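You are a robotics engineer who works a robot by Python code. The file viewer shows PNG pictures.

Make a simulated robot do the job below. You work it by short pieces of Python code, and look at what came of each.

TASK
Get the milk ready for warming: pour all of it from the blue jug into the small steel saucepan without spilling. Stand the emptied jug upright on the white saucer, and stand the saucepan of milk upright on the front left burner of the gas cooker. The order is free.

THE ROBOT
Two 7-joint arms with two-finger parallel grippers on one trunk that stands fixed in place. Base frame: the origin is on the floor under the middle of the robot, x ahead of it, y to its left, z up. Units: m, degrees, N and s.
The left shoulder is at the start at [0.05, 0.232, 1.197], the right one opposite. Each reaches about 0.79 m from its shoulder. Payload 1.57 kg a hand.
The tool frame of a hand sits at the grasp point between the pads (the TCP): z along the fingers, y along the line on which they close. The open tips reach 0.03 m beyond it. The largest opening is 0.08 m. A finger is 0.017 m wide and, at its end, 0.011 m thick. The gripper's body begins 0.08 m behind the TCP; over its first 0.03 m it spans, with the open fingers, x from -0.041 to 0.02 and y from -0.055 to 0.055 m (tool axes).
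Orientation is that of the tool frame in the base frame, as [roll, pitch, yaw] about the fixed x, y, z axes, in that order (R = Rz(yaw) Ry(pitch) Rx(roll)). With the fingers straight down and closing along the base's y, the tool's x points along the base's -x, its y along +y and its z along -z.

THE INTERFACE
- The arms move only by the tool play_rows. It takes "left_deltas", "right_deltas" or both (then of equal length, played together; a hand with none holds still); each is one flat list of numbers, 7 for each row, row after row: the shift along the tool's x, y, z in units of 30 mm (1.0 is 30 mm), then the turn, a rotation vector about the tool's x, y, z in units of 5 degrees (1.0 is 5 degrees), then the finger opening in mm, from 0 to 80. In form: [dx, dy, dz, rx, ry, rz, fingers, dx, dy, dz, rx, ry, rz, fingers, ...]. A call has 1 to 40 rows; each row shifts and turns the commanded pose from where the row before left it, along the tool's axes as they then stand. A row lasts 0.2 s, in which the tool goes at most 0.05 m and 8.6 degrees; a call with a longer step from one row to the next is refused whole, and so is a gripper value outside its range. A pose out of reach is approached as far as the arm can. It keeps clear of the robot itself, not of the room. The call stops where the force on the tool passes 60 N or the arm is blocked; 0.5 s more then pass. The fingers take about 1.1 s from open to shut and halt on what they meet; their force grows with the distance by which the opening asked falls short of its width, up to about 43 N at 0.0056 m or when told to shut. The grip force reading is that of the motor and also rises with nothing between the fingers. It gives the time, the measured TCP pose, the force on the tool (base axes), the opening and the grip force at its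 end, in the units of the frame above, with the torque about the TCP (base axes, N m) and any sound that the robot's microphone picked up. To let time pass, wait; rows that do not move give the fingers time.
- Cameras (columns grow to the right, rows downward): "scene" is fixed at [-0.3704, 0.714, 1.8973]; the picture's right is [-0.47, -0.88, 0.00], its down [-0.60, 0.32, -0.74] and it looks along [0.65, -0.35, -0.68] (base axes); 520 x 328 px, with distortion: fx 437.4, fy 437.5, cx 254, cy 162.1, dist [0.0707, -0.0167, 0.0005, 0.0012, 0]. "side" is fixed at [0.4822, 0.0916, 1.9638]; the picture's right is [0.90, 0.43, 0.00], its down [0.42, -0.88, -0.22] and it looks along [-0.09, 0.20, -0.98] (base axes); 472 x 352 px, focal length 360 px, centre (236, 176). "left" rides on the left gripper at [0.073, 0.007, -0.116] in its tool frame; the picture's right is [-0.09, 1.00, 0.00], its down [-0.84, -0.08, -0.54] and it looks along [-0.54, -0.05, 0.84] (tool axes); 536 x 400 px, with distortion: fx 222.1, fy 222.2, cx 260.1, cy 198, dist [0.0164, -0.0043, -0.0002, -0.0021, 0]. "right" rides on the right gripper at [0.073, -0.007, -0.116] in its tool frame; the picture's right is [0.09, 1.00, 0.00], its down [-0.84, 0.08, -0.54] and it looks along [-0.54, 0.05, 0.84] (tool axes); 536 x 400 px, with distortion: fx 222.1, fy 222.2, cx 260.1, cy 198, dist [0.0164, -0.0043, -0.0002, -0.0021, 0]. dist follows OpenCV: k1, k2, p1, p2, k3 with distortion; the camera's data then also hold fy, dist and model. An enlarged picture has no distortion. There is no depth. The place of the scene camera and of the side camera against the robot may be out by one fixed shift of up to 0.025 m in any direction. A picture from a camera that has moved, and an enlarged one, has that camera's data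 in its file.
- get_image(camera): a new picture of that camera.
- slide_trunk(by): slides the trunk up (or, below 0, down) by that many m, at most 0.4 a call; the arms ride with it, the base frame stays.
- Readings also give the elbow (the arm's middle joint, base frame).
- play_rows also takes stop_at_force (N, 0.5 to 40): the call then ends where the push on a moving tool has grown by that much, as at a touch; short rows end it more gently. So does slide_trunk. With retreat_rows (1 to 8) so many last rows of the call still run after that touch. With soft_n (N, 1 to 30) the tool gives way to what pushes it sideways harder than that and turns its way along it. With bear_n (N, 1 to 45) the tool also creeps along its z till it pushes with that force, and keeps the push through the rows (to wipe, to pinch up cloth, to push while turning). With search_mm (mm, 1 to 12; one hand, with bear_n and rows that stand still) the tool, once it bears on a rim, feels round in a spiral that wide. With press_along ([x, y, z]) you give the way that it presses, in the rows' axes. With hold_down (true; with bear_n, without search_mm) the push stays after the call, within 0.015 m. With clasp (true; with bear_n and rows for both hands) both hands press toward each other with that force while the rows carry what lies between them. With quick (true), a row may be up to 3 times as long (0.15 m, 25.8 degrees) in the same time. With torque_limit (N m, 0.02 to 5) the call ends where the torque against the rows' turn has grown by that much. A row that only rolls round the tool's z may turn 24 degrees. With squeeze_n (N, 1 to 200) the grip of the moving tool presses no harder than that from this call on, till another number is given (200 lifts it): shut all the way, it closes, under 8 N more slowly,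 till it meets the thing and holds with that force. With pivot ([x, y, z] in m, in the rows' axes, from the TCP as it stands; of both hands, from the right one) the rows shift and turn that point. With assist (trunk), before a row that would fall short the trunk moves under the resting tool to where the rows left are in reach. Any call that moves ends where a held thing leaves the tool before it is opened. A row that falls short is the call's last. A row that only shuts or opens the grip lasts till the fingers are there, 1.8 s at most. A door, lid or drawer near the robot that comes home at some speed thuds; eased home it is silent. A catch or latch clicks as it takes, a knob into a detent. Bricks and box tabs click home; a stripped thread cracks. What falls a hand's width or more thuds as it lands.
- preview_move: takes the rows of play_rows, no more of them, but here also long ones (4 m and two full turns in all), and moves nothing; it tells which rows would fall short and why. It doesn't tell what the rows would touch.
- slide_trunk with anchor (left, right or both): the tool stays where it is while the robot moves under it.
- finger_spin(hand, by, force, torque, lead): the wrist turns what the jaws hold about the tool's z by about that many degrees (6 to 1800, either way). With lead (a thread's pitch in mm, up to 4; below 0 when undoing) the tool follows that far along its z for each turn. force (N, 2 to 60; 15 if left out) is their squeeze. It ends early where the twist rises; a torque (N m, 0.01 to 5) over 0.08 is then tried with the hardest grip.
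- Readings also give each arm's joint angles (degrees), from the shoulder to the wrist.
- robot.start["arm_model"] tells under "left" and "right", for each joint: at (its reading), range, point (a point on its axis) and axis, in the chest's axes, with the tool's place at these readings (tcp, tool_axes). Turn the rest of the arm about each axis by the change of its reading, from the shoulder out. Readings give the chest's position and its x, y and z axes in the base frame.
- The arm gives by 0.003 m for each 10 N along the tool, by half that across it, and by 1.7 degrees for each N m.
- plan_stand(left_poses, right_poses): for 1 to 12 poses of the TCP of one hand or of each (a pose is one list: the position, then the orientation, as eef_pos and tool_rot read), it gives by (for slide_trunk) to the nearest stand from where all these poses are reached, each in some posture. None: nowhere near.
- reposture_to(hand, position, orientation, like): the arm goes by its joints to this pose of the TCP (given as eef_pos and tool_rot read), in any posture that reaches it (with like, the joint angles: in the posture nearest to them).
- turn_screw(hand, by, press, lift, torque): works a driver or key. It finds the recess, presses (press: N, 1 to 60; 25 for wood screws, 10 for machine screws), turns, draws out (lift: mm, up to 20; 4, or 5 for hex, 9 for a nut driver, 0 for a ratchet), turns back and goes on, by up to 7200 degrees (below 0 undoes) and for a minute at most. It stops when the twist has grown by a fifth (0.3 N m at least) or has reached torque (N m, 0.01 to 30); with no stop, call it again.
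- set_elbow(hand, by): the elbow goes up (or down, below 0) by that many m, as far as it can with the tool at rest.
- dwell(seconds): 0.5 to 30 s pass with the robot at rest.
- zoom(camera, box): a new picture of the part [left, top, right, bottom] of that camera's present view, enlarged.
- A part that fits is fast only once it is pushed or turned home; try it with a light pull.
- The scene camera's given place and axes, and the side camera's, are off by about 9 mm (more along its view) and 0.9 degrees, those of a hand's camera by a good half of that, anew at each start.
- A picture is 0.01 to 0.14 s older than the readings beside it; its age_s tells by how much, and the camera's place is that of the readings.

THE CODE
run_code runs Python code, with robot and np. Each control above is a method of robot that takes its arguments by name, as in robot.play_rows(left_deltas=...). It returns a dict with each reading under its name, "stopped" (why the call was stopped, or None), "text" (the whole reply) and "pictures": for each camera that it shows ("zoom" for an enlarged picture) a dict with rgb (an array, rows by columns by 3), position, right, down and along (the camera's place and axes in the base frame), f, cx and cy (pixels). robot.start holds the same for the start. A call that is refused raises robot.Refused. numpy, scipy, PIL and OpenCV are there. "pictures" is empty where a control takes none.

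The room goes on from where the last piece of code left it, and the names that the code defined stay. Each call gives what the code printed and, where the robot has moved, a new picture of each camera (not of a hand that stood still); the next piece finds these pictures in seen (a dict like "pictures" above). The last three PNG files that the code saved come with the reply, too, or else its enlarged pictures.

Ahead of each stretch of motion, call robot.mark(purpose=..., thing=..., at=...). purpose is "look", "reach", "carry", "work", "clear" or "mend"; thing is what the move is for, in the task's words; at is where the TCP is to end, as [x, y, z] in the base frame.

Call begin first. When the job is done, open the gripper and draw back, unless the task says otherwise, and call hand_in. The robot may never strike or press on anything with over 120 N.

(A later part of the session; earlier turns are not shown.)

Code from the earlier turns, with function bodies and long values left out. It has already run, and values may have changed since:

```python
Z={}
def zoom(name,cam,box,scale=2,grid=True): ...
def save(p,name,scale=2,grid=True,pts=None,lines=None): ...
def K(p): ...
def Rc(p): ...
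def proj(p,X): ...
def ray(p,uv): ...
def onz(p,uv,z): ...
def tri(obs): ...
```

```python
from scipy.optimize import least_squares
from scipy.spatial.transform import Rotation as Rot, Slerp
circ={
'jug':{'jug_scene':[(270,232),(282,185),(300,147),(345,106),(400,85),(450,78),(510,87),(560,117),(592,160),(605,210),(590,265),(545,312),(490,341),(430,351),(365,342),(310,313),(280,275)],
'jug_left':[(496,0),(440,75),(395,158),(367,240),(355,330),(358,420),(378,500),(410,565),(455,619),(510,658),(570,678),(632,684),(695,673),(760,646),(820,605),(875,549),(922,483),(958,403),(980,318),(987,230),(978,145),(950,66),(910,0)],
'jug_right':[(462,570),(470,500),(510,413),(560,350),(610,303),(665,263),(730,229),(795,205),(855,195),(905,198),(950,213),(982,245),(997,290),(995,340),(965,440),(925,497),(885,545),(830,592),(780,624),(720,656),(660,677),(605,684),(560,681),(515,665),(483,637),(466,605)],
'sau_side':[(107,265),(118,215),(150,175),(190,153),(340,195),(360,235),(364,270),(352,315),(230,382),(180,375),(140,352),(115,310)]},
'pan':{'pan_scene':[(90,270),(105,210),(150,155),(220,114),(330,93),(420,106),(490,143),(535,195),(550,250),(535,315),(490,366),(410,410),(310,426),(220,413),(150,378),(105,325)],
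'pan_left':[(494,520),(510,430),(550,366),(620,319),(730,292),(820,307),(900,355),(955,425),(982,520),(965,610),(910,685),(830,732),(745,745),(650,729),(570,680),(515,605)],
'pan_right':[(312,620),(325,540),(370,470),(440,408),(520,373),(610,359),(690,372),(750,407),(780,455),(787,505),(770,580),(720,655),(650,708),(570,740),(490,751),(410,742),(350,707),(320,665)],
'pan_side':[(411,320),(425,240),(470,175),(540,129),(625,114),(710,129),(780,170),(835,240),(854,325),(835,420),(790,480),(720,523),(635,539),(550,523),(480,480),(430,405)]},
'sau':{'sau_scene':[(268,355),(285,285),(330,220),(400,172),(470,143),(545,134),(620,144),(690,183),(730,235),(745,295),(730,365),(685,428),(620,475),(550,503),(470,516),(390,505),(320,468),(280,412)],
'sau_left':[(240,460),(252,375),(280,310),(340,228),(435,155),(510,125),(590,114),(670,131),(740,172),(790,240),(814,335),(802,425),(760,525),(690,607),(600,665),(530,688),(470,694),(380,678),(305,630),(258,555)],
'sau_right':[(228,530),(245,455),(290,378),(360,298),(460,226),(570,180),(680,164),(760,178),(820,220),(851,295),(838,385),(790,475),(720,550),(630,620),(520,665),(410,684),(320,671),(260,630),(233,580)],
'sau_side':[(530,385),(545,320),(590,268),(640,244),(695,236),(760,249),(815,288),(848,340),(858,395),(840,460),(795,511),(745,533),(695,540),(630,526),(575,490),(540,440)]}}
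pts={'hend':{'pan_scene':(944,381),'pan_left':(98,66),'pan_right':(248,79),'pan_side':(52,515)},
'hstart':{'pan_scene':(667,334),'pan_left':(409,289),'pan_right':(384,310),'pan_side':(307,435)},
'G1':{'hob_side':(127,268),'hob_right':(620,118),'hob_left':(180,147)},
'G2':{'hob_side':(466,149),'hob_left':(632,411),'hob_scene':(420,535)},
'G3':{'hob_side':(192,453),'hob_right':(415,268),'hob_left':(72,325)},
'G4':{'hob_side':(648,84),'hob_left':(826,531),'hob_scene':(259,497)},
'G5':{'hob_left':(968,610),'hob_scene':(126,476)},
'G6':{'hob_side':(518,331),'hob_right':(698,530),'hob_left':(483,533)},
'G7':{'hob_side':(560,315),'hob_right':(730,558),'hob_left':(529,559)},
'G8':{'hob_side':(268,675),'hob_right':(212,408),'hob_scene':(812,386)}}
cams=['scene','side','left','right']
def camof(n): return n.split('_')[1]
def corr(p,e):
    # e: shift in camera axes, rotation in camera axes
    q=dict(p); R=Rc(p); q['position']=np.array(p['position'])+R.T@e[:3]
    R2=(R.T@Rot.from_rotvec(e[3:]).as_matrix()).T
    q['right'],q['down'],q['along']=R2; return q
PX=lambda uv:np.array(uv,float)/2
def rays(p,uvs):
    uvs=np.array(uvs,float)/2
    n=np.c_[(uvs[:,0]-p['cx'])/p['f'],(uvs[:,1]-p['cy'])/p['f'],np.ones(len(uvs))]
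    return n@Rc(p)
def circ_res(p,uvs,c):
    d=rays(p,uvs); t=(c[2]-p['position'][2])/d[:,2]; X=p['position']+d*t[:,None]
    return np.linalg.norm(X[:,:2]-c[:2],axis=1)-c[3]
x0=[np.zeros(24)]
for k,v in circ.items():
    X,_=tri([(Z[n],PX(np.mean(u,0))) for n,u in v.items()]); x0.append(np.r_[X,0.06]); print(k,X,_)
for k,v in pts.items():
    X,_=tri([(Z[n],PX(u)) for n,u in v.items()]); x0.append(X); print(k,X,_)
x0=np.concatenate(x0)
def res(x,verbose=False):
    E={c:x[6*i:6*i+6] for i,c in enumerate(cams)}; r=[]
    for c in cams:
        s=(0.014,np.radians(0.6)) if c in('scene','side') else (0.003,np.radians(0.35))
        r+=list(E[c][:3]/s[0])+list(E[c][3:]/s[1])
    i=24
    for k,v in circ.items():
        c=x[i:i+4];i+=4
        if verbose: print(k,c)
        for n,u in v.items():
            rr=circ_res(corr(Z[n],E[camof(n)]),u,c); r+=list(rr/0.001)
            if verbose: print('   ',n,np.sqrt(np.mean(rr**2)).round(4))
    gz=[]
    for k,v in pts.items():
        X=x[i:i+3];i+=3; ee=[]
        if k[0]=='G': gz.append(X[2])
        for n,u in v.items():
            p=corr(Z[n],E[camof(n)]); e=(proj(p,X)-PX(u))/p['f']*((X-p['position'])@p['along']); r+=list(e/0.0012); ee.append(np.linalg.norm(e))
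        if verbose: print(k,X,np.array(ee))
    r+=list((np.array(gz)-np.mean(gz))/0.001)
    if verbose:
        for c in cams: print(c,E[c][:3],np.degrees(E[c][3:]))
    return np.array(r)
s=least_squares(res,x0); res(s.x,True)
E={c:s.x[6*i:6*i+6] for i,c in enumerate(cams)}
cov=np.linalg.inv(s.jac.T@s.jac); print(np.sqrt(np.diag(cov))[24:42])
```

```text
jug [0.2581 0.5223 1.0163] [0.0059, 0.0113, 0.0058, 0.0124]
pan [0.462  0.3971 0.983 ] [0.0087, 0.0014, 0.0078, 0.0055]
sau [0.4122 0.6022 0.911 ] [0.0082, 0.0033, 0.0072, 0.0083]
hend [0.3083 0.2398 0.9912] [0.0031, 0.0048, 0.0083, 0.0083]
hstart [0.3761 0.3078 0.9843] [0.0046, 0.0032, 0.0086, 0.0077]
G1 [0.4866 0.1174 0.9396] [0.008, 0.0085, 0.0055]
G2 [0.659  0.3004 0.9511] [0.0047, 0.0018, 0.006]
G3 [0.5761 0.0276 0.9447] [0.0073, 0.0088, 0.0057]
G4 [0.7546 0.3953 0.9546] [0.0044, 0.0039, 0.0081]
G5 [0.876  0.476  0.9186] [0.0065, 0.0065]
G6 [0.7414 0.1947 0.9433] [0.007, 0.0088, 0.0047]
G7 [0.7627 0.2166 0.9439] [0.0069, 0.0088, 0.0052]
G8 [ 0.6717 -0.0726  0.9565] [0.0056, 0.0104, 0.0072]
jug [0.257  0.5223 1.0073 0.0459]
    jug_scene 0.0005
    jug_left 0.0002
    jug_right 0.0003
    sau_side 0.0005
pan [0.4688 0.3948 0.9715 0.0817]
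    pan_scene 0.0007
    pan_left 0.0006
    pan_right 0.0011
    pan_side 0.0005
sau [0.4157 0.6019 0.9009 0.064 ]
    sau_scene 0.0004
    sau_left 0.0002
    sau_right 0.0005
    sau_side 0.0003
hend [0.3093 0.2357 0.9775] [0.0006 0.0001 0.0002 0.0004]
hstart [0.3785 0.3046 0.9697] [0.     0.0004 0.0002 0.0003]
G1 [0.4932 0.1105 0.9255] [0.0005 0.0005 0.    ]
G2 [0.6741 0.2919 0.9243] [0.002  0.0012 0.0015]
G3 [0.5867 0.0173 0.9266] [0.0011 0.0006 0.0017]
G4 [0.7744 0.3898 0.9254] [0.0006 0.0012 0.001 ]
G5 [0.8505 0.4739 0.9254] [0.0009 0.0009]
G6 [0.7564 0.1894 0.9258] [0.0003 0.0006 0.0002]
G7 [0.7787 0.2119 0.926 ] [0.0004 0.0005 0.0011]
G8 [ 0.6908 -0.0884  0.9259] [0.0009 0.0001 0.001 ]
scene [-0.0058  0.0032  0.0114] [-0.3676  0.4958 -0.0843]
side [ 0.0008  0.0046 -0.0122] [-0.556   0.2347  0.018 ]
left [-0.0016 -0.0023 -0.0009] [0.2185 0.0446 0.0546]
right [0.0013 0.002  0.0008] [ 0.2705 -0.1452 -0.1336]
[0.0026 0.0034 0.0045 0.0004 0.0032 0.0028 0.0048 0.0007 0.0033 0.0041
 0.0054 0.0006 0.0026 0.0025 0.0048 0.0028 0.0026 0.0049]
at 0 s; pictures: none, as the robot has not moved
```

```python
C=lambda n:corr(Z[n],E[camof(n)])
def fitcirc(obs,c0):
    s=least_squares(lambda c:np.concatenate([circ_res(C(n),u,c) for n,u in obs.items()]),c0); return s.x,np.sqrt(np.mean(s.fun**2)).round(4)
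print('jug base',fitcirc({'jug_scene':[(350,522),(380,555),(420,573),(460,578),(510,570),(555,545),(590,505)],'jug_left':[(322,310),(314,380),(318,440),(330,487),(352,528),(380,562)],'jug_right':[(330,166),(290,174),(240,200),(135,297),(108,345),(95,405),(100,455),(118,485)],'sau_side':[(190,487),(240,503),(290,493),(325,465)]},[.257,.522,.88,.04]))
print('milk',fitcirc({'jug_scene':[(313,300),(335,255),(380,216),(420,200),(465,195),(520,207),(560,235),(578,260)],'jug_left':[(450,115),(530,55),(630,27),(720,50),(790,110),(830,185),(845,280),(835,380),(800,470),(750,540),(700,582),(640,613),(575,628),(500,615)],'jug_right':[(735,270),(738,320),(715,400),(680,455),(630,510),(570,555),(490,586)]},[.257,.522,.95,.04]))
print('pan base',fitcirc({'pan_scene':[(135,480),(175,532),(240,568),(320,582),(400,570),(470,535),(525,480)],'pan_left':[(580,315),(640,262),(740,235),(830,256),(900,315)],'pan_right':[(245,510),(260,435),(310,365),(350,332),(430,290),(510,277),(560,286)],'pan_side':[(430,470),(470,525),(540,565),(610,576),(690,558),(740,528)]},[.468,.394,.88,.08]))
print('saucer well',fitcirc({'sau_scene':[(350,365),(385,285),(450,235),(540,215),(630,240),(680,320),(650,405),(570,465),(480,482),(390,455)],'sau_left':[(320,430),(350,320),(430,238),(550,205),(650,238),(703,340),(685,450),(620,535),(480,595),(370,555)],'sau_right':[(290,490),(330,370),(450,270),(590,232),(680,262),(705,330),(660,445),(550,545),(420,588),(320,560)]},[.415,.6,.89,.04]))
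T=lambda **k:tri([(C(n),PX(u)) for n,u in k.items()])
print('handle top corner',T(jug_scene=(742,203),jug_left=(105,197),jug_right=(325,258),sau_side=(78,447)))
print('handle bottom corner',T(jug_scene=(742,345),jug_left=(90,240),jug_right=(110,226),sau_side=(90,518)))
print('handle top root',T(jug_scene=(603,216),jug_left=(362,258),jug_right=(497,345),sau_side=(152,367)))
print('handle bottom root',T(jug_scene=(608,376),jug_left=(318,308),jug_right=(222,290),sau_side=(165,455)))
zg=0.9255
for n,L in {'hob_side':[(335,349),(397,376),(369,435),(313,408)],'hob_right':[(530,378),(610,380),(600,436),(523,436)]}.items():
    P=np.array([onz(C(n),PX(u),zg) for u in L]); print(n,P,P.mean(0))
print('cap',T(hob_side=(349,390),hob_right=(563,387)))
print('leg foot',T(hob_left=(217,113),hob_right=(619,85)), T(hob_left=(640,372),hob_scene=(421,565)))
S={c:corr(robot.start['pictures'][c],E[c]) for c in cams}
print('counter back corner',T(hob_left=(1046,585),hob_scene=(58,518)))
for uv in [(130,144),(60,232),(296,205),(268,320)]: print(uv,onz(S['scene'],uv,0.89))
for uv in [(222,244),(172,104),(143,0)]: print(uv,onz(S['side'],uv,0.89))
for c in cams[:3]: save(robot.start['pictures'][c],'full_'+c)
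```

```text
jug base (array([0.2569, 0.5229, 0.8848, 0.0398]), np.float64(0.0005))
milk (array([0.2568, 0.5226, 0.9601, 0.0399]), np.float64(0.0004))
pan base (array([0.4687, 0.3943, 0.8868, 0.0786]), np.float64(0.001))
saucer well (array([0.4154, 0.6021, 0.8884, 0.0443]), np.float64(0.0008))
handle top corner (array([0.2325, 0.4417, 0.9876]), [0.0007, 0.0003, 0.0013, 0.0017])
handle bottom corner (array([0.2324, 0.4426, 0.9214]), [0.0012, 0.0022, 0.0011, 0.0011])
handle top root (array([0.2439, 0.4795, 0.9928]), [0.0006, 0.0001, 0.0005, 0.0009])
handle bottom root (array([0.2447, 0.4812, 0.914 ]), [0.0003, 0.0002, 0.0007, 0.0008])
hob_side [[0.6466 0.1233 0.9255]
 [0.6924 0.1252 0.9255]
 [0.6906 0.0811 0.9255]
 [0.6488 0.0808 0.9255]] [0.6696 0.1026 0.9255]
hob_right [[0.6536 0.0821 0.9255]
 [0.6508 0.1249 0.9255]
 [0.6909 0.1243 0.9255]
 [0.695  0.082  0.9255]] [0.6726 0.1033 0.9255]
cap (array([0.6686, 0.1021, 0.9127]), [0.0005, 0.0005])
leg foot (array([0.4936, 0.1115, 0.8888]), [0.0003, 0.0003]) (array([0.6691, 0.2947, 0.8955]), [0.0006, 0.0006])
counter back corner (array([0.8882, 0.5302, 0.8754]), [0.0013, 0.0013])
(130, 144) [0.8632 0.5375 0.89  ]
(60, 232) [0.5812 0.8203 0.89  ]
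(296, 205) [0.3521 0.1784 0.89  ]
(268, 320) [0.0746 0.4347 0.89  ]
(222, 244) [0.4418 0.0917 0.89  ]
(172, 104) [0.103  0.4193 0.89  ]
(143, 0) [-0.1637  0.7134  0.89  ]
at 0 s; pictures: full_scene.png, full_side.png, full_left.png
```

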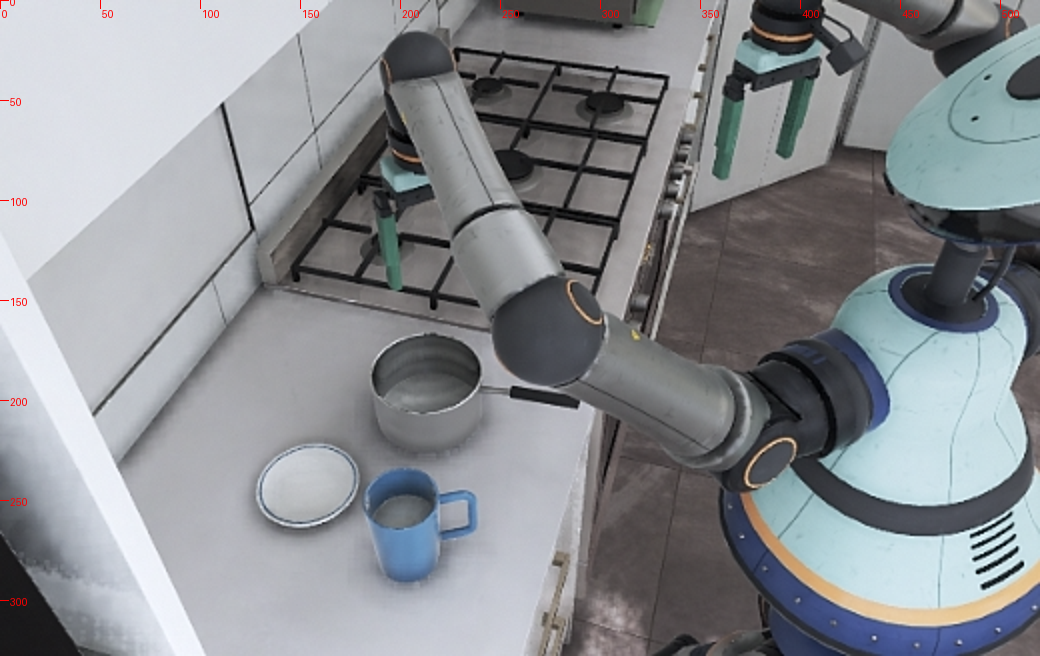

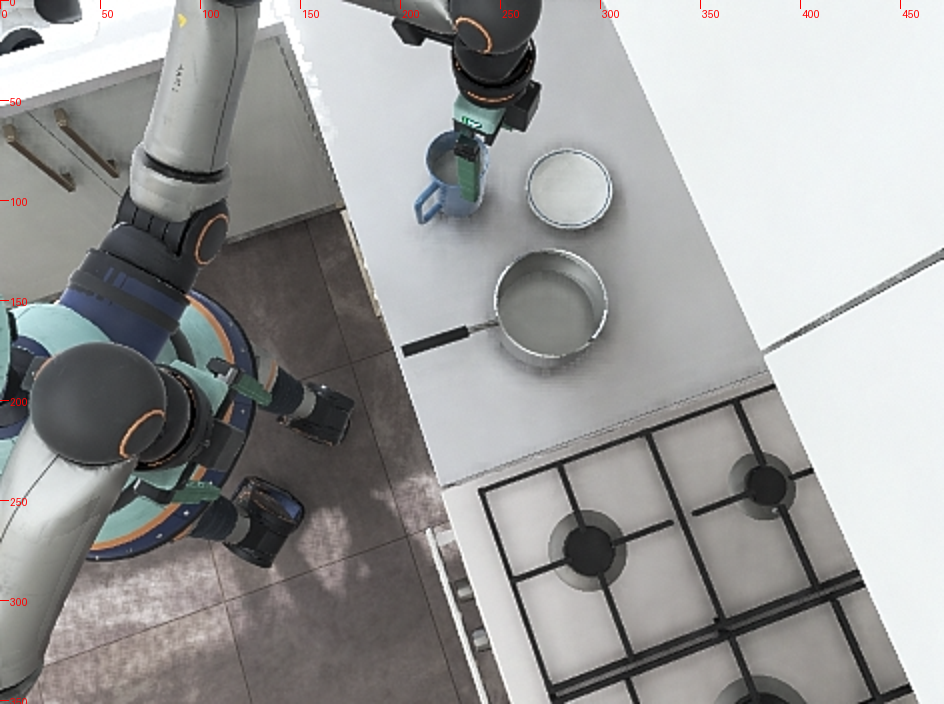

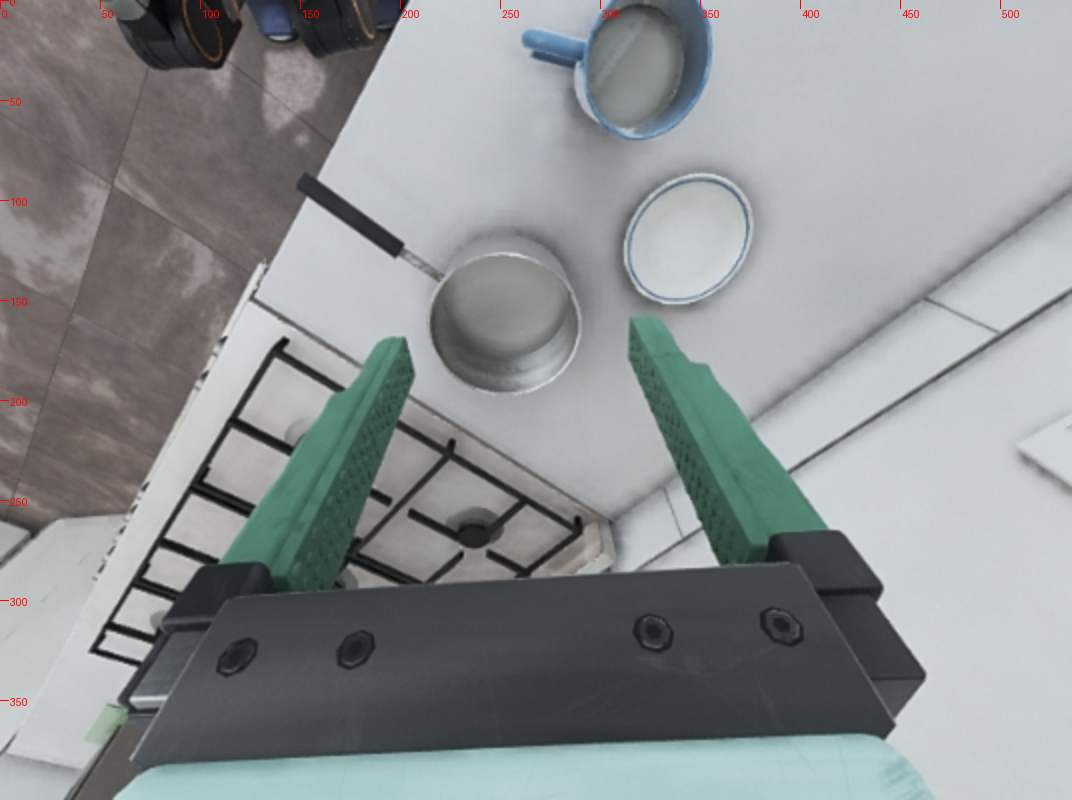

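```python
def plane(p,a,b):
    o,d1=ray(p,a);_,d2=ray(p,b);n=np.cross(d1,d2);n/=np.linalg.norm(n);return n,n@o
n1,c1=plane(S['side'],(301,0),(381,175)); n2,c2=plane(S['scene'],(15,138),(170,0))
u=np.array([1,-1,0])/2**.5
for t in(-0.2,0,0.2):
    X=np.linalg.solve(np.array([n1,n2,u]),[c1,c2,t]); print('cupboard edge',X,(X[0]+X[1])/2**.5)
J=np.array([0.257,0.5225]); hd=np.array([0.2325,0.442])-J; hd/=np.linalg.norm(hd); print(hd,np.degrees(np.arctan2(-hd[1],-hd[0])))
nh=np.array([-hd[1],hd[0],0])
def onh(p,uv):
    o,d=ray(p,uv);X=o+d*((np.r_[J,0]-o)@nh)/(d@nh);return np.array([(X[:2]-J)@hd,X[2]])
for uv in [(605,216),(660,207),(710,199),(738,207),(749,230),(751,280),(751,325),(742,348),(720,358),(610,376),(731,280),(770,280),(660,186),(660,227)]:
    print(uv,onh(C('jug_scene'),PX(uv)))
AM=robot.start['arm_model']
def fk(arm,q,chest=np.array([0.0002,-0.0009,1.1969])):
    m=AM[arm];R=np.eye(3);t=np.zeros(3);P=[];A=[]
    for i in range(7):
        a=np.array(m['axis'][i]);a=a/np.linalg.norm(a);p=np.array(m['point'][i])
        P.append(R@p+t+chest);A.append(R@a)
        Ri=Rot.from_rotvec(a*np.radians(q[i]-m['at'][i])).as_matrix()
        t=R@(p-Ri@p)+t;R=R@Ri
    return R@np.array(m['tcp'])+t+chest,R@np.array(m['tool_axes']).T,np.array(P),np.array(A)
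def ik(arm,p,R,q0,chest=np.array([0.0002,-0.0009,1.1969]),it=60,center=0.02):
    rg=np.array(AM[arm]['range']);q=np.array(q0,float);mid=rg.mean(1);hw=(rg[:,1]-rg[:,0])/2
    for k in range(it):
        x,Rx,P,A=fk(arm,q,chest)
        e=np.r_[p-x,0.3*Rot.from_matrix(R@Rx.T).as_rotvec()]
        Jm=np.vstack([np.cross(A,x-P).T,0.3*A.T]);Ji=Jm.T@np.linalg.inv(Jm@Jm.T+1e-4*np.eye(6))
        dq=Ji@e+(np.eye(7)-np.linalg.pinv(Jm)@Jm)@(-center*((q-mid)/hw)**7)
        dq*=min(1,0.3/max(1e-9,np.abs(dq).max()))
        q=np.clip(q+np.degrees(dq),rg[:,0],rg[:,1])
        if np.linalg.norm(e)<2e-4 and k>3:break
    return q,np.linalg.norm(e),np.min(np.minimum(q-rg[:,0],rg[:,1]-q))
def toolR(head,down,camup=True):
    h,a=np.radians(head),np.radians(down)
    z=np.array([np.cos(h)*np.cos(a),np.sin(h)*np.cos(a),-np.sin(a)]);x=np.array([np.cos(h)*np.sin(a),np.sin(h)*np.sin(a),np.cos(a)])*(1 if camup else -1)
    return np.c_[x,np.cross(z,x),z]
rpy=lambda R:Rot.from_matrix(R).as_euler('xyz',degrees=True)
rng=np.random.default_rng(0)
def sols(arm,p,R,n=25,dz=0):
    rg=np.array(AM[arm]['range']);out=[];ch=np.array([0.0002,-0.0009,1.1969+dz])
    for i in range(n):
        q,e,m=ik(arm,p,R,rng.uniform(rg[:,0],rg[:,1]),ch,it=80,center=0.1)
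        if e<1e-3: out.append((m,q,fk(arm,q,ch)[2][3]))
    out.sort(key=lambda t:-t[0]);return out
for a in (0,15,55):
    print('left jug',a)
    for m,q,el in sols('left',np.r_[J+hd*0.08,0.99],toolR(73,a))[:6]: print(round(m),q.round(),el)
for arm in('left','right'):
    print(arm,'pan')
    for m,q,el in sols(arm,np.array([0.357,0.283,0.972]),toolR(45,12))[:6]: print(round(m),q.round(),el)
```

```text
cupboard edge [0.2647 0.5475 1.5977] 0.5743176304466494
cupboard edge [0.41   0.41   1.5903] 0.5798679295606186
cupboard edge [0.5554 0.2725 1.5829] 0.5854182286745878
[-0.2912 -0.9567] 73.07248693585295
(605, 216) [0.0461 0.9926]
(660, 207) [0.0616 0.9927]
(710, 199) [0.0759 0.9927]
(738, 207) [0.0837 0.9869]
(749, 230) [0.0866 0.9751]
(751, 280) [0.0867 0.9508]
(751, 325) [0.0862 0.9284]
(742, 348) [0.0833 0.9175]
(720, 358) [0.0766 0.9143]
(610, 376) [0.0439 0.9145]
(731, 280) [0.0809 0.9524]
(770, 280) [0.0922 0.9493]
(660, 186) [0.062  1.0024]
(660, 227) [0.0613 0.9834]
left jug 0
5 [-34. -18.  11. 139.  91.  53.  76.] [-0.0931  0.1461  0.9533]
5 [-33.  37. -13. 139. 110. 108.  85.] [-0.0653  0.4037  0.987 ]
5 [ -35.   29.   -9.  139.  -74. -101.  -97.] [-0.0829  0.3729  0.9747]
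5 [ -35.   33.  -11.  139.  -72. -104.  -96.] [-0.0756  0.387   0.98  ]
5 [ -34.   36.  -13.  139.  -71. -108.  -95.] [-0.067   0.4014  0.986 ]
5 [ -33.   37.  -14.  139.  -70. -108.  -94.] [-0.0648  0.4047  0.9875]
left jug 15
left jug 55
left pan
9 [-21.   2. -24. 135. 105.  74.  60.] [-0.0374  0.2346  0.915 ]
8 [  -0.   31.  -47.  135.  -61. -107. -107.] [0.0631 0.3684 0.9358]
6 [ -28.  -17.  -16.  135.  -81.  -53. -125.] [-0.0641  0.1378  0.9413]
5 [-28. -18. -16. 135.  99.  52.  55.] [-0.0641  0.1369  0.9416]
4 [-28. -19. -15. 135.  98.  51.  55.] [-0.0647  0.1319  0.9437]
3 [   5.   35.  -53.  135.  -58. -112. -104.] [0.0857 0.385  0.9475]
right pan
6 [ 52. -14. -98.  88. 158.  61.  82.] [ 0.2698 -0.142   1.0219]
3 [  10.  -20.  -65.   88.  -35.  -40. -146.] [ 0.1055 -0.114   0.9324]
3 [  59.  -15. -104.   88.  161.   63.   89.] [ 0.2867 -0.136   1.0492]
3 [  10.  -20.  -65.   88.  -35.  -39. -147.] [ 0.1044 -0.1136  0.9324]
1 [  78.  -22. -118.   88.   -8.  -68.  -70.] [ 0.308  -0.1048  1.1317]
at 0 s; pictures: none, as the robot has not moved
```

```python
def pose(r,arm='left'): return np.array(r[arm+'_eef_pos']),Rot.from_euler('xyz',r[arm+'_tool_rot'],degrees=True).as_matrix()
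def rows(p0,R0,traj):
    out=[];p,R=p0,R0
    for (q,Q,g) in traj:
        out+=list(R.T@(q-p)/0.03)+list(np.degrees(Rot.from_matrix(R.T@Q).as_rotvec())/5)+[g];p,R=q,Q
    return [float(v) for v in out]
H=lambda a:np.array([np.cos(np.radians(a)),np.sin(np.radians(a)),0])
UP=np.array([0,0,1.])
PAN=np.array([0.4688,0.3946,0.9715]);SAU=np.array([0.4155,0.602,0.8884]);BUR=np.array([0.670,0.1025,0.929])
def pourpose(h,pd,th,d,zl,rg=0.081,dzg=0.018):
    p=H(pd);Rt=Rot.from_rotvec(np.cross(UP,p)*np.radians(th)).as_matrix()
    lip=PAN-p*d+UP*zl
    return lip+Rt@(-0.046*p-rg*H(h)-dzg*UP),Rt@toolR(h,0)
keys={'pre':(np.r_[J+hd*0.135,1.0],toolR(73,0)),'preup':(np.r_[J+hd*0.095,1.04],toolR(73,0)),'grasp':(np.r_[J+hd*0.081,0.989],toolR(73,0)),
'p47':pourpose(40,-38,47,0.035,0.05),'p110':pourpose(40,-38,110,0.025,0.025),
'sau':(SAU-H(42)*0.081+UP*0.104,toolR(42,0)),'panup':(np.array([0.357,0.283,1.02]),toolR(45,5)),'pan':(np.array([0.357,0.283,0.972]),toolR(45,5)),
'bur':(BUR-H(5)*0.158+UP*0.087,toolR(5,5))}
for dz in (0,0.07):
    print('dz',dz)
    for k,(p,R) in keys.items():
        ss=sols('left',p,R,n=14,dz=dz)
        print(k,p,[ (round(m),q.round().tolist(),el.round(2).tolist()) for m,q,el in ss[:2]])
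p0,R0=pose(robot.start)
for k in('preup','grasp'):
    p,R=keys[k]
    print(robot.preview_move(left_deltas=rows(p0,R0,[(p,R,50)]))['text'])
print(robot.plan_stand(left_poses=[[float(v) for v in np.r_[p,rpy(R)]] for p,R in keys.values()])['text'])
```

```text
dz 0
pre [0.2177 0.3933 1.    ] [(2, [-32.0, 25.0, -23.0, 142.0, 94.0, 107.0, 77.0], [-0.08, 0.35, 0.96]), (2, [-42.0, -12.0, -6.0, 142.0, -99.0, -68.0, -101.0], [-0.13, 0.17, 0.97])]
preup [0.2293 0.4316 1.04  ] []
grasp [0.2334 0.445  0.989 ] [(5, [-35.0, -17.0, 11.0, 139.0, 91.0, 53.0, 76.0], [-0.09, 0.15, 0.95]), (5, [-34.0, 36.0, -13.0, 139.0, 109.0, 108.0, 85.0], [-0.07, 0.4, 0.99])]
p47 [0.3483 0.3882 1.0552] []
p110 [0.4039 0.3447 1.0617] [(10, [2.0, -9.0, -10.0, 134.0, -70.0, -78.0, 106.0], [0.08, 0.18, 0.91]), (10, [7.0, 11.0, -19.0, 134.0, -62.0, -96.0, 114.0], [0.11, 0.28, 0.91])]
sau [0.3553 0.5478 0.9924] [(20, [-40.0, 36.0, 23.0, 124.0, 132.0, 46.0, 90.0], [-0.09, 0.41, 1.01]), (20, [-28.0, 16.0, 32.0, 124.0, 144.0, 29.0, 61.0], [-0.07, 0.32, 0.94])]
panup [0.357 0.283 1.02 ] [(6, [4.0, 31.0, -49.0, 138.0, 112.0, 109.0, 66.0], [0.08, 0.37, 0.94]), (5, [5.0, 32.0, -50.0, 138.0, -67.0, -110.0, -113.0], [0.08, 0.37, 0.94])]
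pan [0.357 0.283 0.972] [(10, [-1.0, 31.0, -49.0, 131.0, 111.0, 105.0, 76.0], [0.06, 0.37, 0.94]), (6, [-30.0, -17.0, -15.0, 131.0, -93.0, -48.0, -113.0], [-0.07, 0.14, 0.94])]
bur [0.5126 0.0887 1.016 ] [(28, [42.0, 27.0, -74.0, 116.0, -36.0, -85.0, -100.0], [0.24, 0.35, 1.0]), (28, [12.0, 8.0, -42.0, 116.0, -49.0, -61.0, -127.0], [0.13, 0.26, 0.91])]
dz 0.07
pre [0.2177 0.3933 1.    ] [(16, [-39.0, 6.0, -12.0, 128.0, -93.0, -86.0, -88.0], [-0.12, 0.26, 1.03]), (7, [-32.0, 26.0, -25.0, 128.0, -83.0, -108.0, -88.0], [-0.08, 0.35, 1.03])]
preup [0.2293 0.4316 1.04  ] [(8, [-34.0, 30.0, -15.0, 136.0, 104.0, 104.0, 87.0], [-0.08, 0.37, 1.04]), (8, [-36.0, 25.0, -12.0, 136.0, -78.0, -99.0, -95.0], [-0.09, 0.35, 1.04])]
grasp [0.2334 0.445  0.989 ] [(15, [-34.0, 29.0, -14.0, 125.0, -75.0, -100.0, -83.0], [-0.08, 0.37, 1.04]), (7, [-35.0, -16.0, 12.0, 125.0, -98.0, -54.0, -86.0], [-0.1, 0.15, 1.02])]
p47 [0.3483 0.3882 1.0552] [(3, [-17.0, 53.0, -26.0, 141.0, 133.0, 96.0, 41.0], [0.01, 0.46, 1.09]), (2, [-29.0, 6.0, 1.0, 141.0, -56.0, -56.0, -170.0], [-0.07, 0.26, 1.0])]
p110 [0.4039 0.3447 1.0617] [(8, [8.0, 30.0, -34.0, 127.0, -53.0, -107.0, 140.0], [0.1, 0.37, 1.01]), (6, [9.0, 31.0, -36.0, 127.0, 128.0, 109.0, -39.0], [0.11, 0.37, 1.02])]
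sau [0.3553 0.5478 0.9924] [(27, [7.0, 84.0, -67.0, 112.0, -42.0, -88.0, -41.0], [0.06, 0.52, 1.22]), (26, [-40.0, 64.0, -5.0, 112.0, -55.0, -71.0, -56.0], [-0.02, 0.49, 1.15])]
panup [0.357 0.283 1.02 ] [(7, [-30.0, -16.0, -13.0, 127.0, 84.0, 47.0, 73.0], [-0.08, 0.14, 1.01]), (6, [-30.0, -17.0, -13.0, 127.0, 84.0, 47.0, 74.0], [-0.08, 0.14, 1.01])]
pan [0.357 0.283 0.972] [(14, [-4.0, 31.0, -51.0, 118.0, -69.0, -101.0, -90.0], [0.05, 0.37, 1.01]), (12, [-2.0, 32.0, -54.0, 118.0, -68.0, -103.0, -89.0], [0.05, 0.37, 1.01])]
bur [0.5126 0.0887 1.016 ] [(38, [20.0, 19.0, -57.0, 106.0, -53.0, -67.0, -103.0], [0.16, 0.31, 1.0]), (36, [11.0, 13.0, -47.0, 106.0, 123.0, 58.0, 70.0], [0.12, 0.28, 0.98])]
left hand would fall short: row 1 (row 1: joint 2, 4 at its end (1 is at the shoulder); short by 0.07 m and 32.0 degrees; the last pose is in reach with the trunk moved by 0.05 m; with assist the robot looks for a place from which the rows are in reach)
left hand would fall short: row 1 (row 1: joint 2, 4, 6 at its end (1 is at the shoulder); short by 0.046 m and 19.0 degrees; another posture of the arm reaches the last pose; with assist the robot looks for a place from which the rows are in reach)
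solution.py:74: UserWarning: Gimbal lock detected. Setting third angle to zero since it is not possible to uniquely determine all angles.
by: None
at 0 s; pictures: scene, side
```

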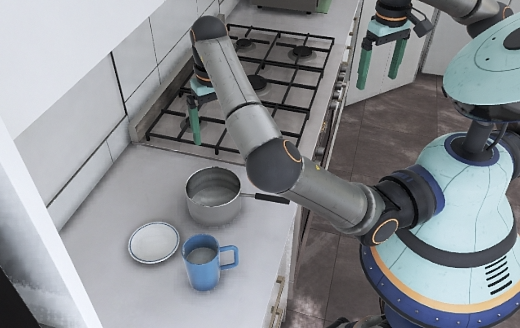

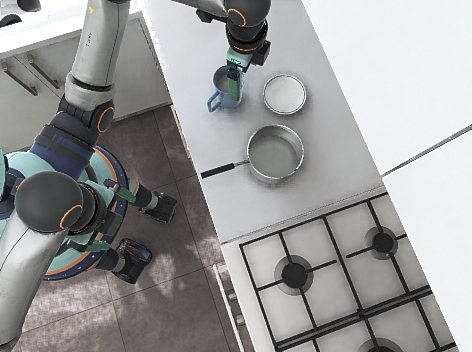

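```python
import warnings; warnings.filterwarnings('ignore')
PL=lambda p,R:[float(v) for v in np.r_[p,rpy(R)]]
import time
t=time.time()
for k,(p,R) in keys.items():
    print(k,robot.plan_stand(left_poses=[PL(p,R)])['text'])
for k in('panup','pan'):
    print('right',k,robot.plan_stand(right_poses=[PL(*keys[k])])['text'])
for h in (30,45,60):
    print('right bur',h,robot.plan_stand(right_poses=[PL(BUR-H(h)*0.158+UP*0.087,toolR(h,5))])['text'])
print(time.time()-t)
```

```text
pre by: None
preup by: None
grasp by: 0.0
p47 by: -0.3
p110 by: 0.0
sau by: 0.0
panup by: -0.3
pan by: None
bur by: 0.0
right panup by: 0.0
right pan by: 0.0
right bur 30 by: 0.0
right bur 45 by: 0.0
right bur 60 by: 0.0
1.803487777709961
at 0 s; pictures: scene, side
```

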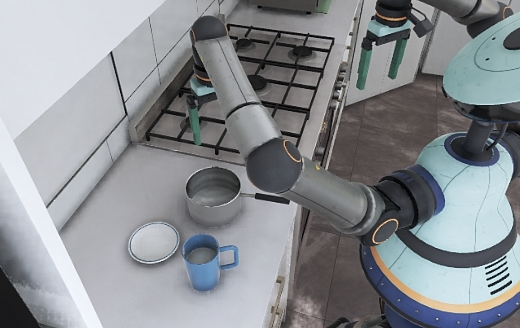

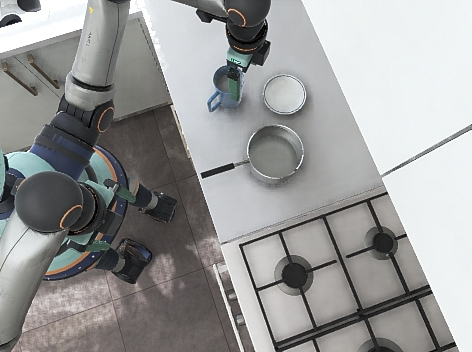

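```python
for cu in (True,False):
  for a in (-10,0,10,30,45,60,75,90,100):
    R=toolR(73,a,cu)
    g=np.r_[J+hd*0.081,0.989] if a<=10 else np.r_[J+hd*0.08,0.955]
    out=[]
    for back in (0,0.03,0.06):
        out.append(robot.plan_stand(left_poses=[PL(g-R[:,2]*back,R)])['by'])
    out.append(robot.plan_stand(left_poses=[PL(g+UP*0.04,R)])['by'])
    print(cu,a,out, robot.preview_move(left_deltas=rows(p0,R0,[(g-R[:,2]*0.05,R,50)]))['text'][:220])
r=robot.preview_move(left_deltas=rows(p0,R0,[(p0-UP*0.05,R0,50)])); print({k:v for k,v in r.items()})
```

```text
True -10 [0.0, 0.0, None, 0.0] left hand would fall short: row 1 (row 1: joint 2, 6 at its end (1 is at the shoulder); short by 0.1 m and 41.0 degrees; the last pose is in reach with the trunk moved by 0.05 m; with assist the robot looks for a place f
True 0 [0.0, 0.0, None, None] left hand would fall short: row 1 (row 1: joint 2, 4, 6 at its end (1 is at the shoulder); short by 0.073 m and 29.0 degrees; no clear posture reaches the last pose from here; it does with the tool turned by [10.0, -3.0,
True 10 [None, None, None, None] left hand would fall short: row 1 (row 1: joint 4 at its end (1 is at the shoulder); short by 0.093 m and 37.0 degrees; the last pose is in reach with the trunk moved by -0.35 m; with assist the robot looks for a place f
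True 30 [None, -0.3, -0.3, -0.3] left hand would fall short: row 1 (row 1: joint 4 at its end (1 is at the shoulder); short by 0.101 m and 35.0 degrees; the last pose is in reach with the trunk moved by -0.3 m; with assist the robot looks for a place fr
True 45 [-0.3, -0.3, -0.3, -0.3] left hand would fall short: row 1 (row 1: joint 4 at its end (1 is at the shoulder); short by 0.086 m and 29.0 degrees; the last pose is in reach with the trunk moved by -0.25 m; with assist the robot looks for a place f
True 60 [-0.2, -0.2, -0.2, -0.2] left hand would fall short: row 1 (row 1: joint 4 at its end (1 is at the shoulder); short by 0.057 m and 20.0 degrees; the last pose is in reach with the trunk moved by -0.15 m; with assist the robot looks for a place f
True 75 [0.0, 0.0, 0.0, 0.0] every row is in reach
True 90 [0.0, 0.0, 0.0, 0.0] every row is in reach
True 100 [0.0, 0.0, 0.0, 0.0] every row is in reach
False -10 [0.0, 0.0, None, 0.0] left hand would fall short: row 1 (row 1: joint 4 at its end (1 is at the shoulder); short by 0.205 m and 71.0 degrees; the last pose is in reach with the trunk moved by 0.05 m; with assist the robot looks for a place fr
False 0 [0.0, 0.0, None, None] left hand would fall short: row 1 (row 1: joint 4 at its end (1 is at the shoulder); short by 0.191 m and 65.0 degrees; no clear posture reaches the last pose from here; it does with the tool turned by [0.0, 0.0, -15.0] 
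False 10 [None, None, None, None] left hand would fall short: row 1 (row 1: joint 4 at its end (1 is at the shoulder); short by 0.176 m and 57.0 degrees; the last pose is in reach with the trunk moved by -0.35 m; with assist the robot looks for a place f
False 30 [None, -0.3, -0.3, -0.3] left hand would fall short: row 1 (row 1: joint 4 at its end (1 is at the shoulder); short by 0.161 m and 44.0 degrees; the last pose is in reach with the trunk moved by -0.3 m; with assist the robot looks for a place fr
False 45 [-0.3, -0.3, -0.3, -0.3] left hand would fall short: row 1 (row 1: joint 4 at its end (1 is at the shoulder); short by 0.126 m and 32.0 degrees; the last pose is in reach with the trunk moved by -0.25 m; with assist the robot looks for a place f
False 60 [-0.2, -0.2, -0.2, -0.2] left hand would fall short: row 1 (row 1: joint 4 at its end (1 is at the shoulder); short by 0.078 m and 20.0 degrees; the last pose is in reach with the trunk moved by -0.15 m; with assist the robot looks for a place f
False 75 [0.0, 0.0, 0.0, 0.0] every row is in reach
False 90 [0.0, 0.0, 0.0, 0.0] every row is in reach
False 100 [0.0, 0.0, 0.0, 0.0] every row is in reach
{'stopped': None, 'text': 'every row is in reach', 'every row is in reach': '', 'pictures': {}}
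at 0 s; pictures: scene, side
```

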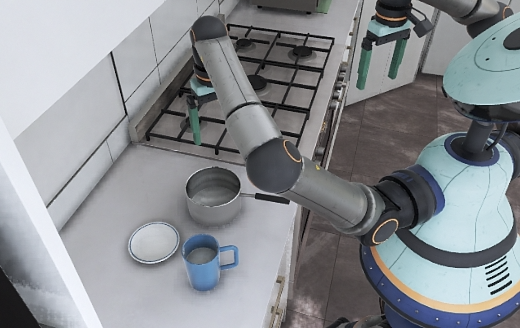

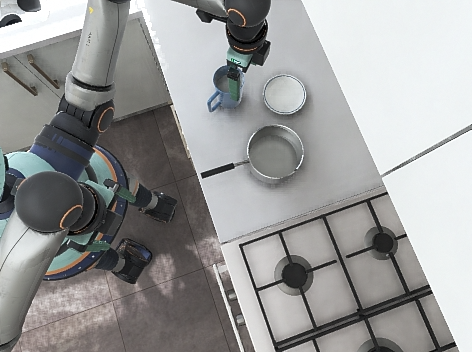

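```python
ZC=0.884; JH=0.123; JR=0.046
def Rz(a): return Rot.from_euler('z',a,degrees=True).as_matrix()
# jug frame: origin at base centre, x from handle to body, z up
def grasp_in_jug(a,rg=0.078,zg=0.052,cu=False): return np.array([-rg,0,zg]),toolR(0,a,cu)
def tool_from_jug(o,Rj,G): return o+Rj@G[0],Rj@G[1]
def jug_pour(h,pd,th,d,zl):
    p=H(pd);Rt=Rot.from_rotvec(np.cross(UP,p)*np.radians(th)).as_matrix()
    lip=PAN-p*d+UP*zl
    return lip+Rt@(-JR*p-JH*UP),Rt@Rz(h)
def boxpts(x,y,z,n=5): return np.array(np.meshgrid(np.linspace(*x,n),np.linspace(*y,n),np.linspace(*z,n))).reshape(3,-1).T
HANDP=np.vstack([boxpts((-.011,.011),(-.028,.028),(-.08,.03)),boxpts((-.041,.02),(-.055,.055),(-.11,-.08)),boxpts((-.07,.1),(-.035,.035),(-.155,-.095),7),boxpts((-.045,.045),(-.045,.045),(-.26,-.11),6)])
ang=np.linspace(0,2*np.pi,36,endpoint=False)
JUGP=np.vstack([np.c_[(0.04+0.006*t)*np.cos(ang),(0.04+0.006*t)*np.sin(ang),np.full(36,t*JH)] for t in np.linspace(0,1,13)])
def segd(P,a,b):
    t=np.clip((P-a)@(b-a)/((b-a)@(b-a)),0,1);return np.linalg.norm(P-a-t[:,None]*(b-a),axis=1)
def clear(P):
    r=np.linalg.norm(P[:,:2]-PAN[:2],axis=1)
    d1=np.hypot(r-0.081,np.maximum(P[:,2]-PAN[2],0))
    d2=segd(P,np.array([0.411,0.337,0.965]),np.array([0.3093,0.2357,0.9775]))-0.009
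    return min(d1.min(),d2.min(),(P[:,2]-ZC).min())
prof=[(0,0.06,0.145),(30,0.05,0.085),(47,0.04,0.055),(70,0.035,0.035),(90,0.03,0.025),(112,0.025,0.025)]
qL=np.array(robot.start['left_joint angles'])
def interp(a,b,n):
    sl=Slerp([0,1],Rot.from_matrix([a[1],b[1]]));return [(a[0]+(b[0]-a[0])*t,sl(t).as_matrix()) for t in np.linspace(0,1,n+1)[1:]]
G=grasp_in_jug(75)
g0=tool_from_jug(np.r_[J,ZC],Rz(73),G)
head=[(g0[0]-g0[1][:,2]*0.1,g0[1]),g0,(g0[0]+UP*0.11,g0[1])]
resu=[]
for h in (0,30,50,73,90,110):
  for phi in (-90,-60,-30,0,30,45,60,75,90):
    js=[jug_pour(h,h+phi,*q) for q in prof]; ts=[tool_from_jug(*j,G) for j in js]
    txt=robot.preview_move(left_deltas=rows(p0,R0,[(p,R,40) for p,R in head+ts]))['text']
    if txt.startswith('every'):
        q=qL.copy();last=(p0,R0);mm=99
        for k in head+ts:
            for p,R in interp(last,k,3):
                q,e,m=ik('left',p,R,q,center=0.08,it=25); mm=min(mm,m if e<2e-3 else -1)
            last=k
        print(h,phi,'OK clear hand %.3f jug %.3f'%(min(clear(HANDP@R.T+p) for p,R in ts),min(clear(JUGP@R.T+p) for p,R in js)),'margin',round(mm),q.round(),fk('left',q)[2][[3,5]].round(2).tolist())
    else: print(h,phi,txt[27:110])
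```

```text
0 -90  row 9 (row 9: joint 2, 6 at its end (1 is at the shoulder); short by 0.027 m and 1
0 -60  row 8, 9 (row 8: joint 2, 6 at its end (1 is at the shoulder); short by 0.009 m an
0 -30  row 8, 9 (row 8: joint 2, 6 at its end (1 is at the shoulder); short by 0.035 m an
0 0  row 8, 9 (row 8: joint 2, 6 at its end (1 is at the shoulder); short by 0.046 m an
0 30  row 8, 9 (row 8: joint 5, 6 at its end (1 is at the shoulder); short by 0.037 m an
0 45  row 8, 9 (row 8: joint 1, 5, 6 at its end (1 is at the shoulder); short by 0.022 m
0 60  row 9 (row 9: joint 5, 6 at its end (1 is at the shoulder); short by 0.028 m and 1
0 75 OK clear hand 0.004 jug 0.017 margin 0 [  12.   48.    7.   73.  154. -105.   31.] [[0.11, 0.45, 1.01], [0.38, 0.55, 1.02]]
0 90 OK clear hand 0.002 jug 0.016 margin 0 [ -2.  40.  16.  87. 150. -86.  11.] [[0.06, 0.43, 0.98], [0.34, 0.51, 0.99]]
30 -90  row 8, 9 (row 8: joint 2, 6 at its end (1 is at the shoulder); short by 0.013 m an
30 -60  row 8, 9 (row 8: joint 2, 6 at its end (1 is at the shoulder); short by 0.033 m an
30 -30  row 8, 9 (row 8: joint 2, 6 at its end (1 is at the shoulder); short by 0.047 m an
30 0  row 8, 9 (row 8: joint 5, 6 at its end (1 is at the shoulder); short by 0.04 m and
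30 30  row 9 (row 9: joint 5, 6 at its end (1 is at the shoulder); short by 0.044 m and 1
30 45 OK clear hand 0.031 jug 0.017 margin -1 [ -66.  109.   56.   58.  164. -108.   28.] [[0.16, 0.5, 1.23], [0.42, 0.6, 1.21]]
30 60 OK clear hand 0.031 jug 0.016 margin -1 [-66. 100.  44.  74. 164. -91.   4.] [[0.11, 0.52, 1.21], [0.37, 0.59, 1.12]]
30 75 OK clear hand 0.016 jug 0.017 margin 0 [-10.  43.  19. 100. 149. -65.  24.] [[0.03, 0.44, 0.98], [0.31, 0.48, 1.02]]
30 90 OK clear hand 0.002 jug 0.016 margin -1 [-66.  97.  40.  82. 164. -69. -56.] [[0.1, 0.52, 1.2], [0.36, 0.56, 1.08]]
50 -90  row 8, 9 (row 8: joint 1, 2, 6 at its end (1 is at the shoulder); short by 0.025 m
50 -60  row 7, 8, 9 (row 7: joint 2, 6 at its end (1 is at the shoulder); short by 0.005 m
50 -30  row 8, 9 (row 8: joint 2, 6 at its end (1 is at the shoulder); short by 0.046 m an
50 0  row 8, 9 (row 8: joint 1, 5 at its end (1 is at the shoulder); short by 0.03 m and
50 30  row 8, 9 (row 8: joint 1, 5 at its end (1 is at the shoulder); short by 0.022 m an
50 45  row 8, 9 (row 8: joint 1, 5 at its end (1 is at the shoulder); short by 0.014 m an
50 60 OK clear hand 0.031 jug 0.016 margin -1 [-11.  48.  19. 102. 149. -58.  40.] [[0.03, 0.45, 1.0], [0.31, 0.49, 1.05]]
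50 75  row 8, 9 (row 8: joint 1 at its end (1 is at the shoulder); short by 0.023 m and 1
50 90  row 7, 8, 9 (row 7: joint 1, 7 at its end (1 is at the shoulder); short by 0.003 m
73 -90  row 7, 8, 9 (row 7: joint 1, 2, 6 at its end (1 is at the shoulder); short by 0.00
73 -60  row 7, 8, 9 (row 7: joint 2, 6 at its end (1 is at the shoulder); short by 0.01 m 
73 -30  row 8, 9 (row 8: joint 1, 5, 6 at its end (1 is at the shoulder); short by 0.041 m
73 0  row 8, 9 (row 8: joint 1, 5 at its end (1 is at the shoulder); short by 0.036 m an
73 30  row 8, 9 (row 8: joint 1, 5 at its end (1 is at the shoulder); short by 0.012 m an
73 45  row 8, 9 (row 8: joint 1, 5 at its end (1 is at the shoulder); short by 0.006 m an
73 60  row 4, 8, 9 (row 4: joint 1, 2 at its end (1 is at the shoulder); short by 0.004 m
73 75 OK clear hand 0.015 jug 0.017 margin -1 [-66. 104.  37. 127. -64. -66. 172.] [[0.13, 0.51, 1.22], [0.3, 0.33, 1.08]]
73 90  row 7, 8, 9 (row 7: joint 1, 7 at its end (1 is at the shoulder); short by 0.009 m
90 -90  row 7, 8, 9 (row 7: joint 3, 6 at its end (1 is at the shoulder); short by 0.007 m
90 -60  row 7, 8, 9 (row 7: joint 1, 2 at its end (1 is at the shoulder); short by 0.015 m
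90 -30  row 7, 8, 9 (row 7: joint 1, 5 at its end (1 is at the shoulder); short by 0.007 m
90 0  row 4, 8, 9 (row 4: joint 1, 2 at its end (1 is at the shoulder); short by 0.005 m
90 30  row 4, 5, 8, 9 (row 4: joint 1, 2 at its end (1 is at the shoulder); short by 0.03
90 45  row 4, 5, 8, 9 (row 4: joint 1, 2 at its end (1 is at the shoulder); short by 0.03
90 60  row 4, 5, 7, 8, 9 (row 4: joint 1, 2 at its end (1 is at the shoulder); short by 0
90 75 OK clear hand 0.009 jug 0.017 margin -1 [-66. 115.  50. 131. -42. -92. 172.] [[0.18, 0.49, 1.24], [0.32, 0.26, 1.14]]
90 90 OK clear hand -0.008 jug 0.016 margin -1 [ -66.  127.   54.  123.  -36. -113.  172.] [[0.23, 0.46, 1.26], [0.36, 0.23, 1.16]]
110 -90  row 7, 8, 9 (row 7: joint 3, 6 at its end (1 is at the shoulder); short by 0.009 m
110 -60  row 7, 8, 9 (row 7: joint 1, 2 at its end (1 is at the shoulder); short by 0.024 m
110 -30  row 4, 7, 8, 9 (row 4: joint 1, 2 at its end (1 is at the shoulder); short by 0.01
110 0  row 4, 5, 8, 9 (row 4: joint 1, 2 at its end (1 is at the shoulder); short by 0.05
110 30  row 9 (row 9: the arm can't take that pose from this posture; short by 0.051 m and
110 45 OK clear hand 0.046 jug 0.017 margin -1 [-66.  92.  42. 126. -61. -42. 172.] [[0.08, 0.52, 1.19], [0.29, 0.37, 1.09]]
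110 60 OK clear hand 0.029 jug 0.016 margin -1 [-66. 111.  57. 134. -33. -88. 172.] [[0.17, 0.5, 1.24], [0.31, 0.26, 1.17]]
110 75 OK clear hand -0.006 jug 0.017 margin -1 [ -66.  124.   62.  127.  -30. -113.  172.] [[0.22, 0.46, 1.26], [0.34, 0.22, 1.2]]
110 90  row 9 (row 9: joint 7 at its end (1 is at the shoulder); short by 0.007 m and 5.0
at 0 s; pictures: scene, side
```

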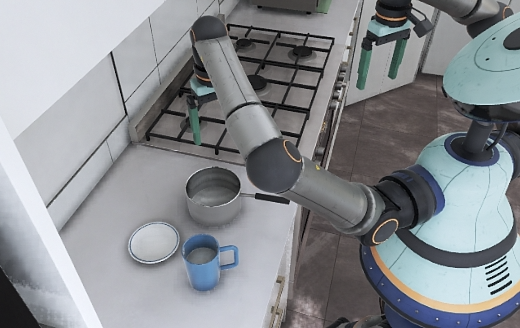

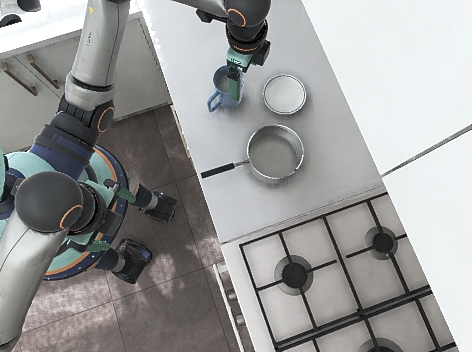

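```python
from scipy.interpolate import PchipInterpolator as Pc
pf=np.array([(0,0.06,0.15),(30,0.05,0.088),(47,0.04,0.056),(70,0.035,0.036),(90,0.032,0.027),(120,0.028,0.027)])
dF=Pc(pf[:,0],pf[:,1]);zF=Pc(pf[:,0],pf[:,2])
for a in (70,75):
  G=grasp_in_jug(a)
  g0=tool_from_jug(np.r_[J,ZC],Rz(73),G)
  head=[(g0[0]-g0[1][:,2]*0.11,g0[1]),g0,(g0[0]+UP*0.09,g0[1])]
  print(a,robot.preview_move(left_deltas=rows(p0,R0,[(p,R,40) for p,R in head]))['text'])
  for h in (20,30,40,50,60):
    line=[]
    for phi in (45,50,55,60,65,70):
        ths=[0,15,30,47,60,70,80,90,100,108,116]
        ts=[tool_from_jug(*jug_pour(h,h+phi,t,dF(t),zF(t)),G) for t in ths]
        tail=[tool_from_jug(*jug_pour(h,h+phi,70,0.0,0.08),G),tool_from_jug(SAU+UP*0.1,Rz(h),G),tool_from_jug(SAU,Rz(h),G)]
        txt=robot.preview_move(left_deltas=rows(p0,R0,[(p,R,40) for p,R in head+ts+tail]))['text']
        line.append('OK' if txt.startswith('every') else txt[27:].split('(')[0])
    print(a,h,line)
```

```text
70 left hand would fall short: row 1, 2 (row 1: joint 4 at its end (1 is at the shoulder); short by 0.032 m and 8.0 degrees; another posture of the arm reaches the last pose; with assist the robot looks for a place from which the rows are in reach)
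70 20 [' row 1, 2, 4, 14 ', ' row 1, 2, 4 ', ' row 1, 2 ', ' row 1, 2 ', ' row 1, 2 ', ' row 1, 2 ']
70 30 [' row 1, 2 ', ' row 1, 2 ', ' row 1, 2 ', ' row 1, 2 ', ' row 1, 2 ', ' row 1, 2 ']
70 40 [' row 1, 2 ', ' row 1, 2 ', ' row 1, 2 ', ' row 1, 2 ', ' row 1, 2 ', ' row 1, 2 ']
70 50 [' row 1, 2 ', ' row 1, 2 ', ' row 1, 2 ', ' row 1, 2 ', ' row 1, 2 ', ' row 1, 2, 11 ']
70 60 [' row 1, 2 ', ' row 1, 2 ', ' row 1, 2 ', ' row 1, 2 ', ' row 1, 2, 16, 17 ', ' row 1, 2 ']
75 every row is in reach
75 20 [' row 14, 15 ', 'OK', 'OK', 'OK', 'OK', 'OK']
75 30 ['OK', 'OK', 'OK', 'OK', 'OK', 'OK']
75 40 ['OK', 'OK', 'OK', 'OK', 'OK', 'OK']
75 50 ['OK', 'OK', 'OK', 'OK', 'OK', 'OK']
75 60 ['OK', ' row 11, 12, 13, 14, 15 ', ' row 11, 12, 13, 14, 15 ', 'OK', 'OK', ' row 16, 17 ']
at 0 s; pictures: scene, side
```

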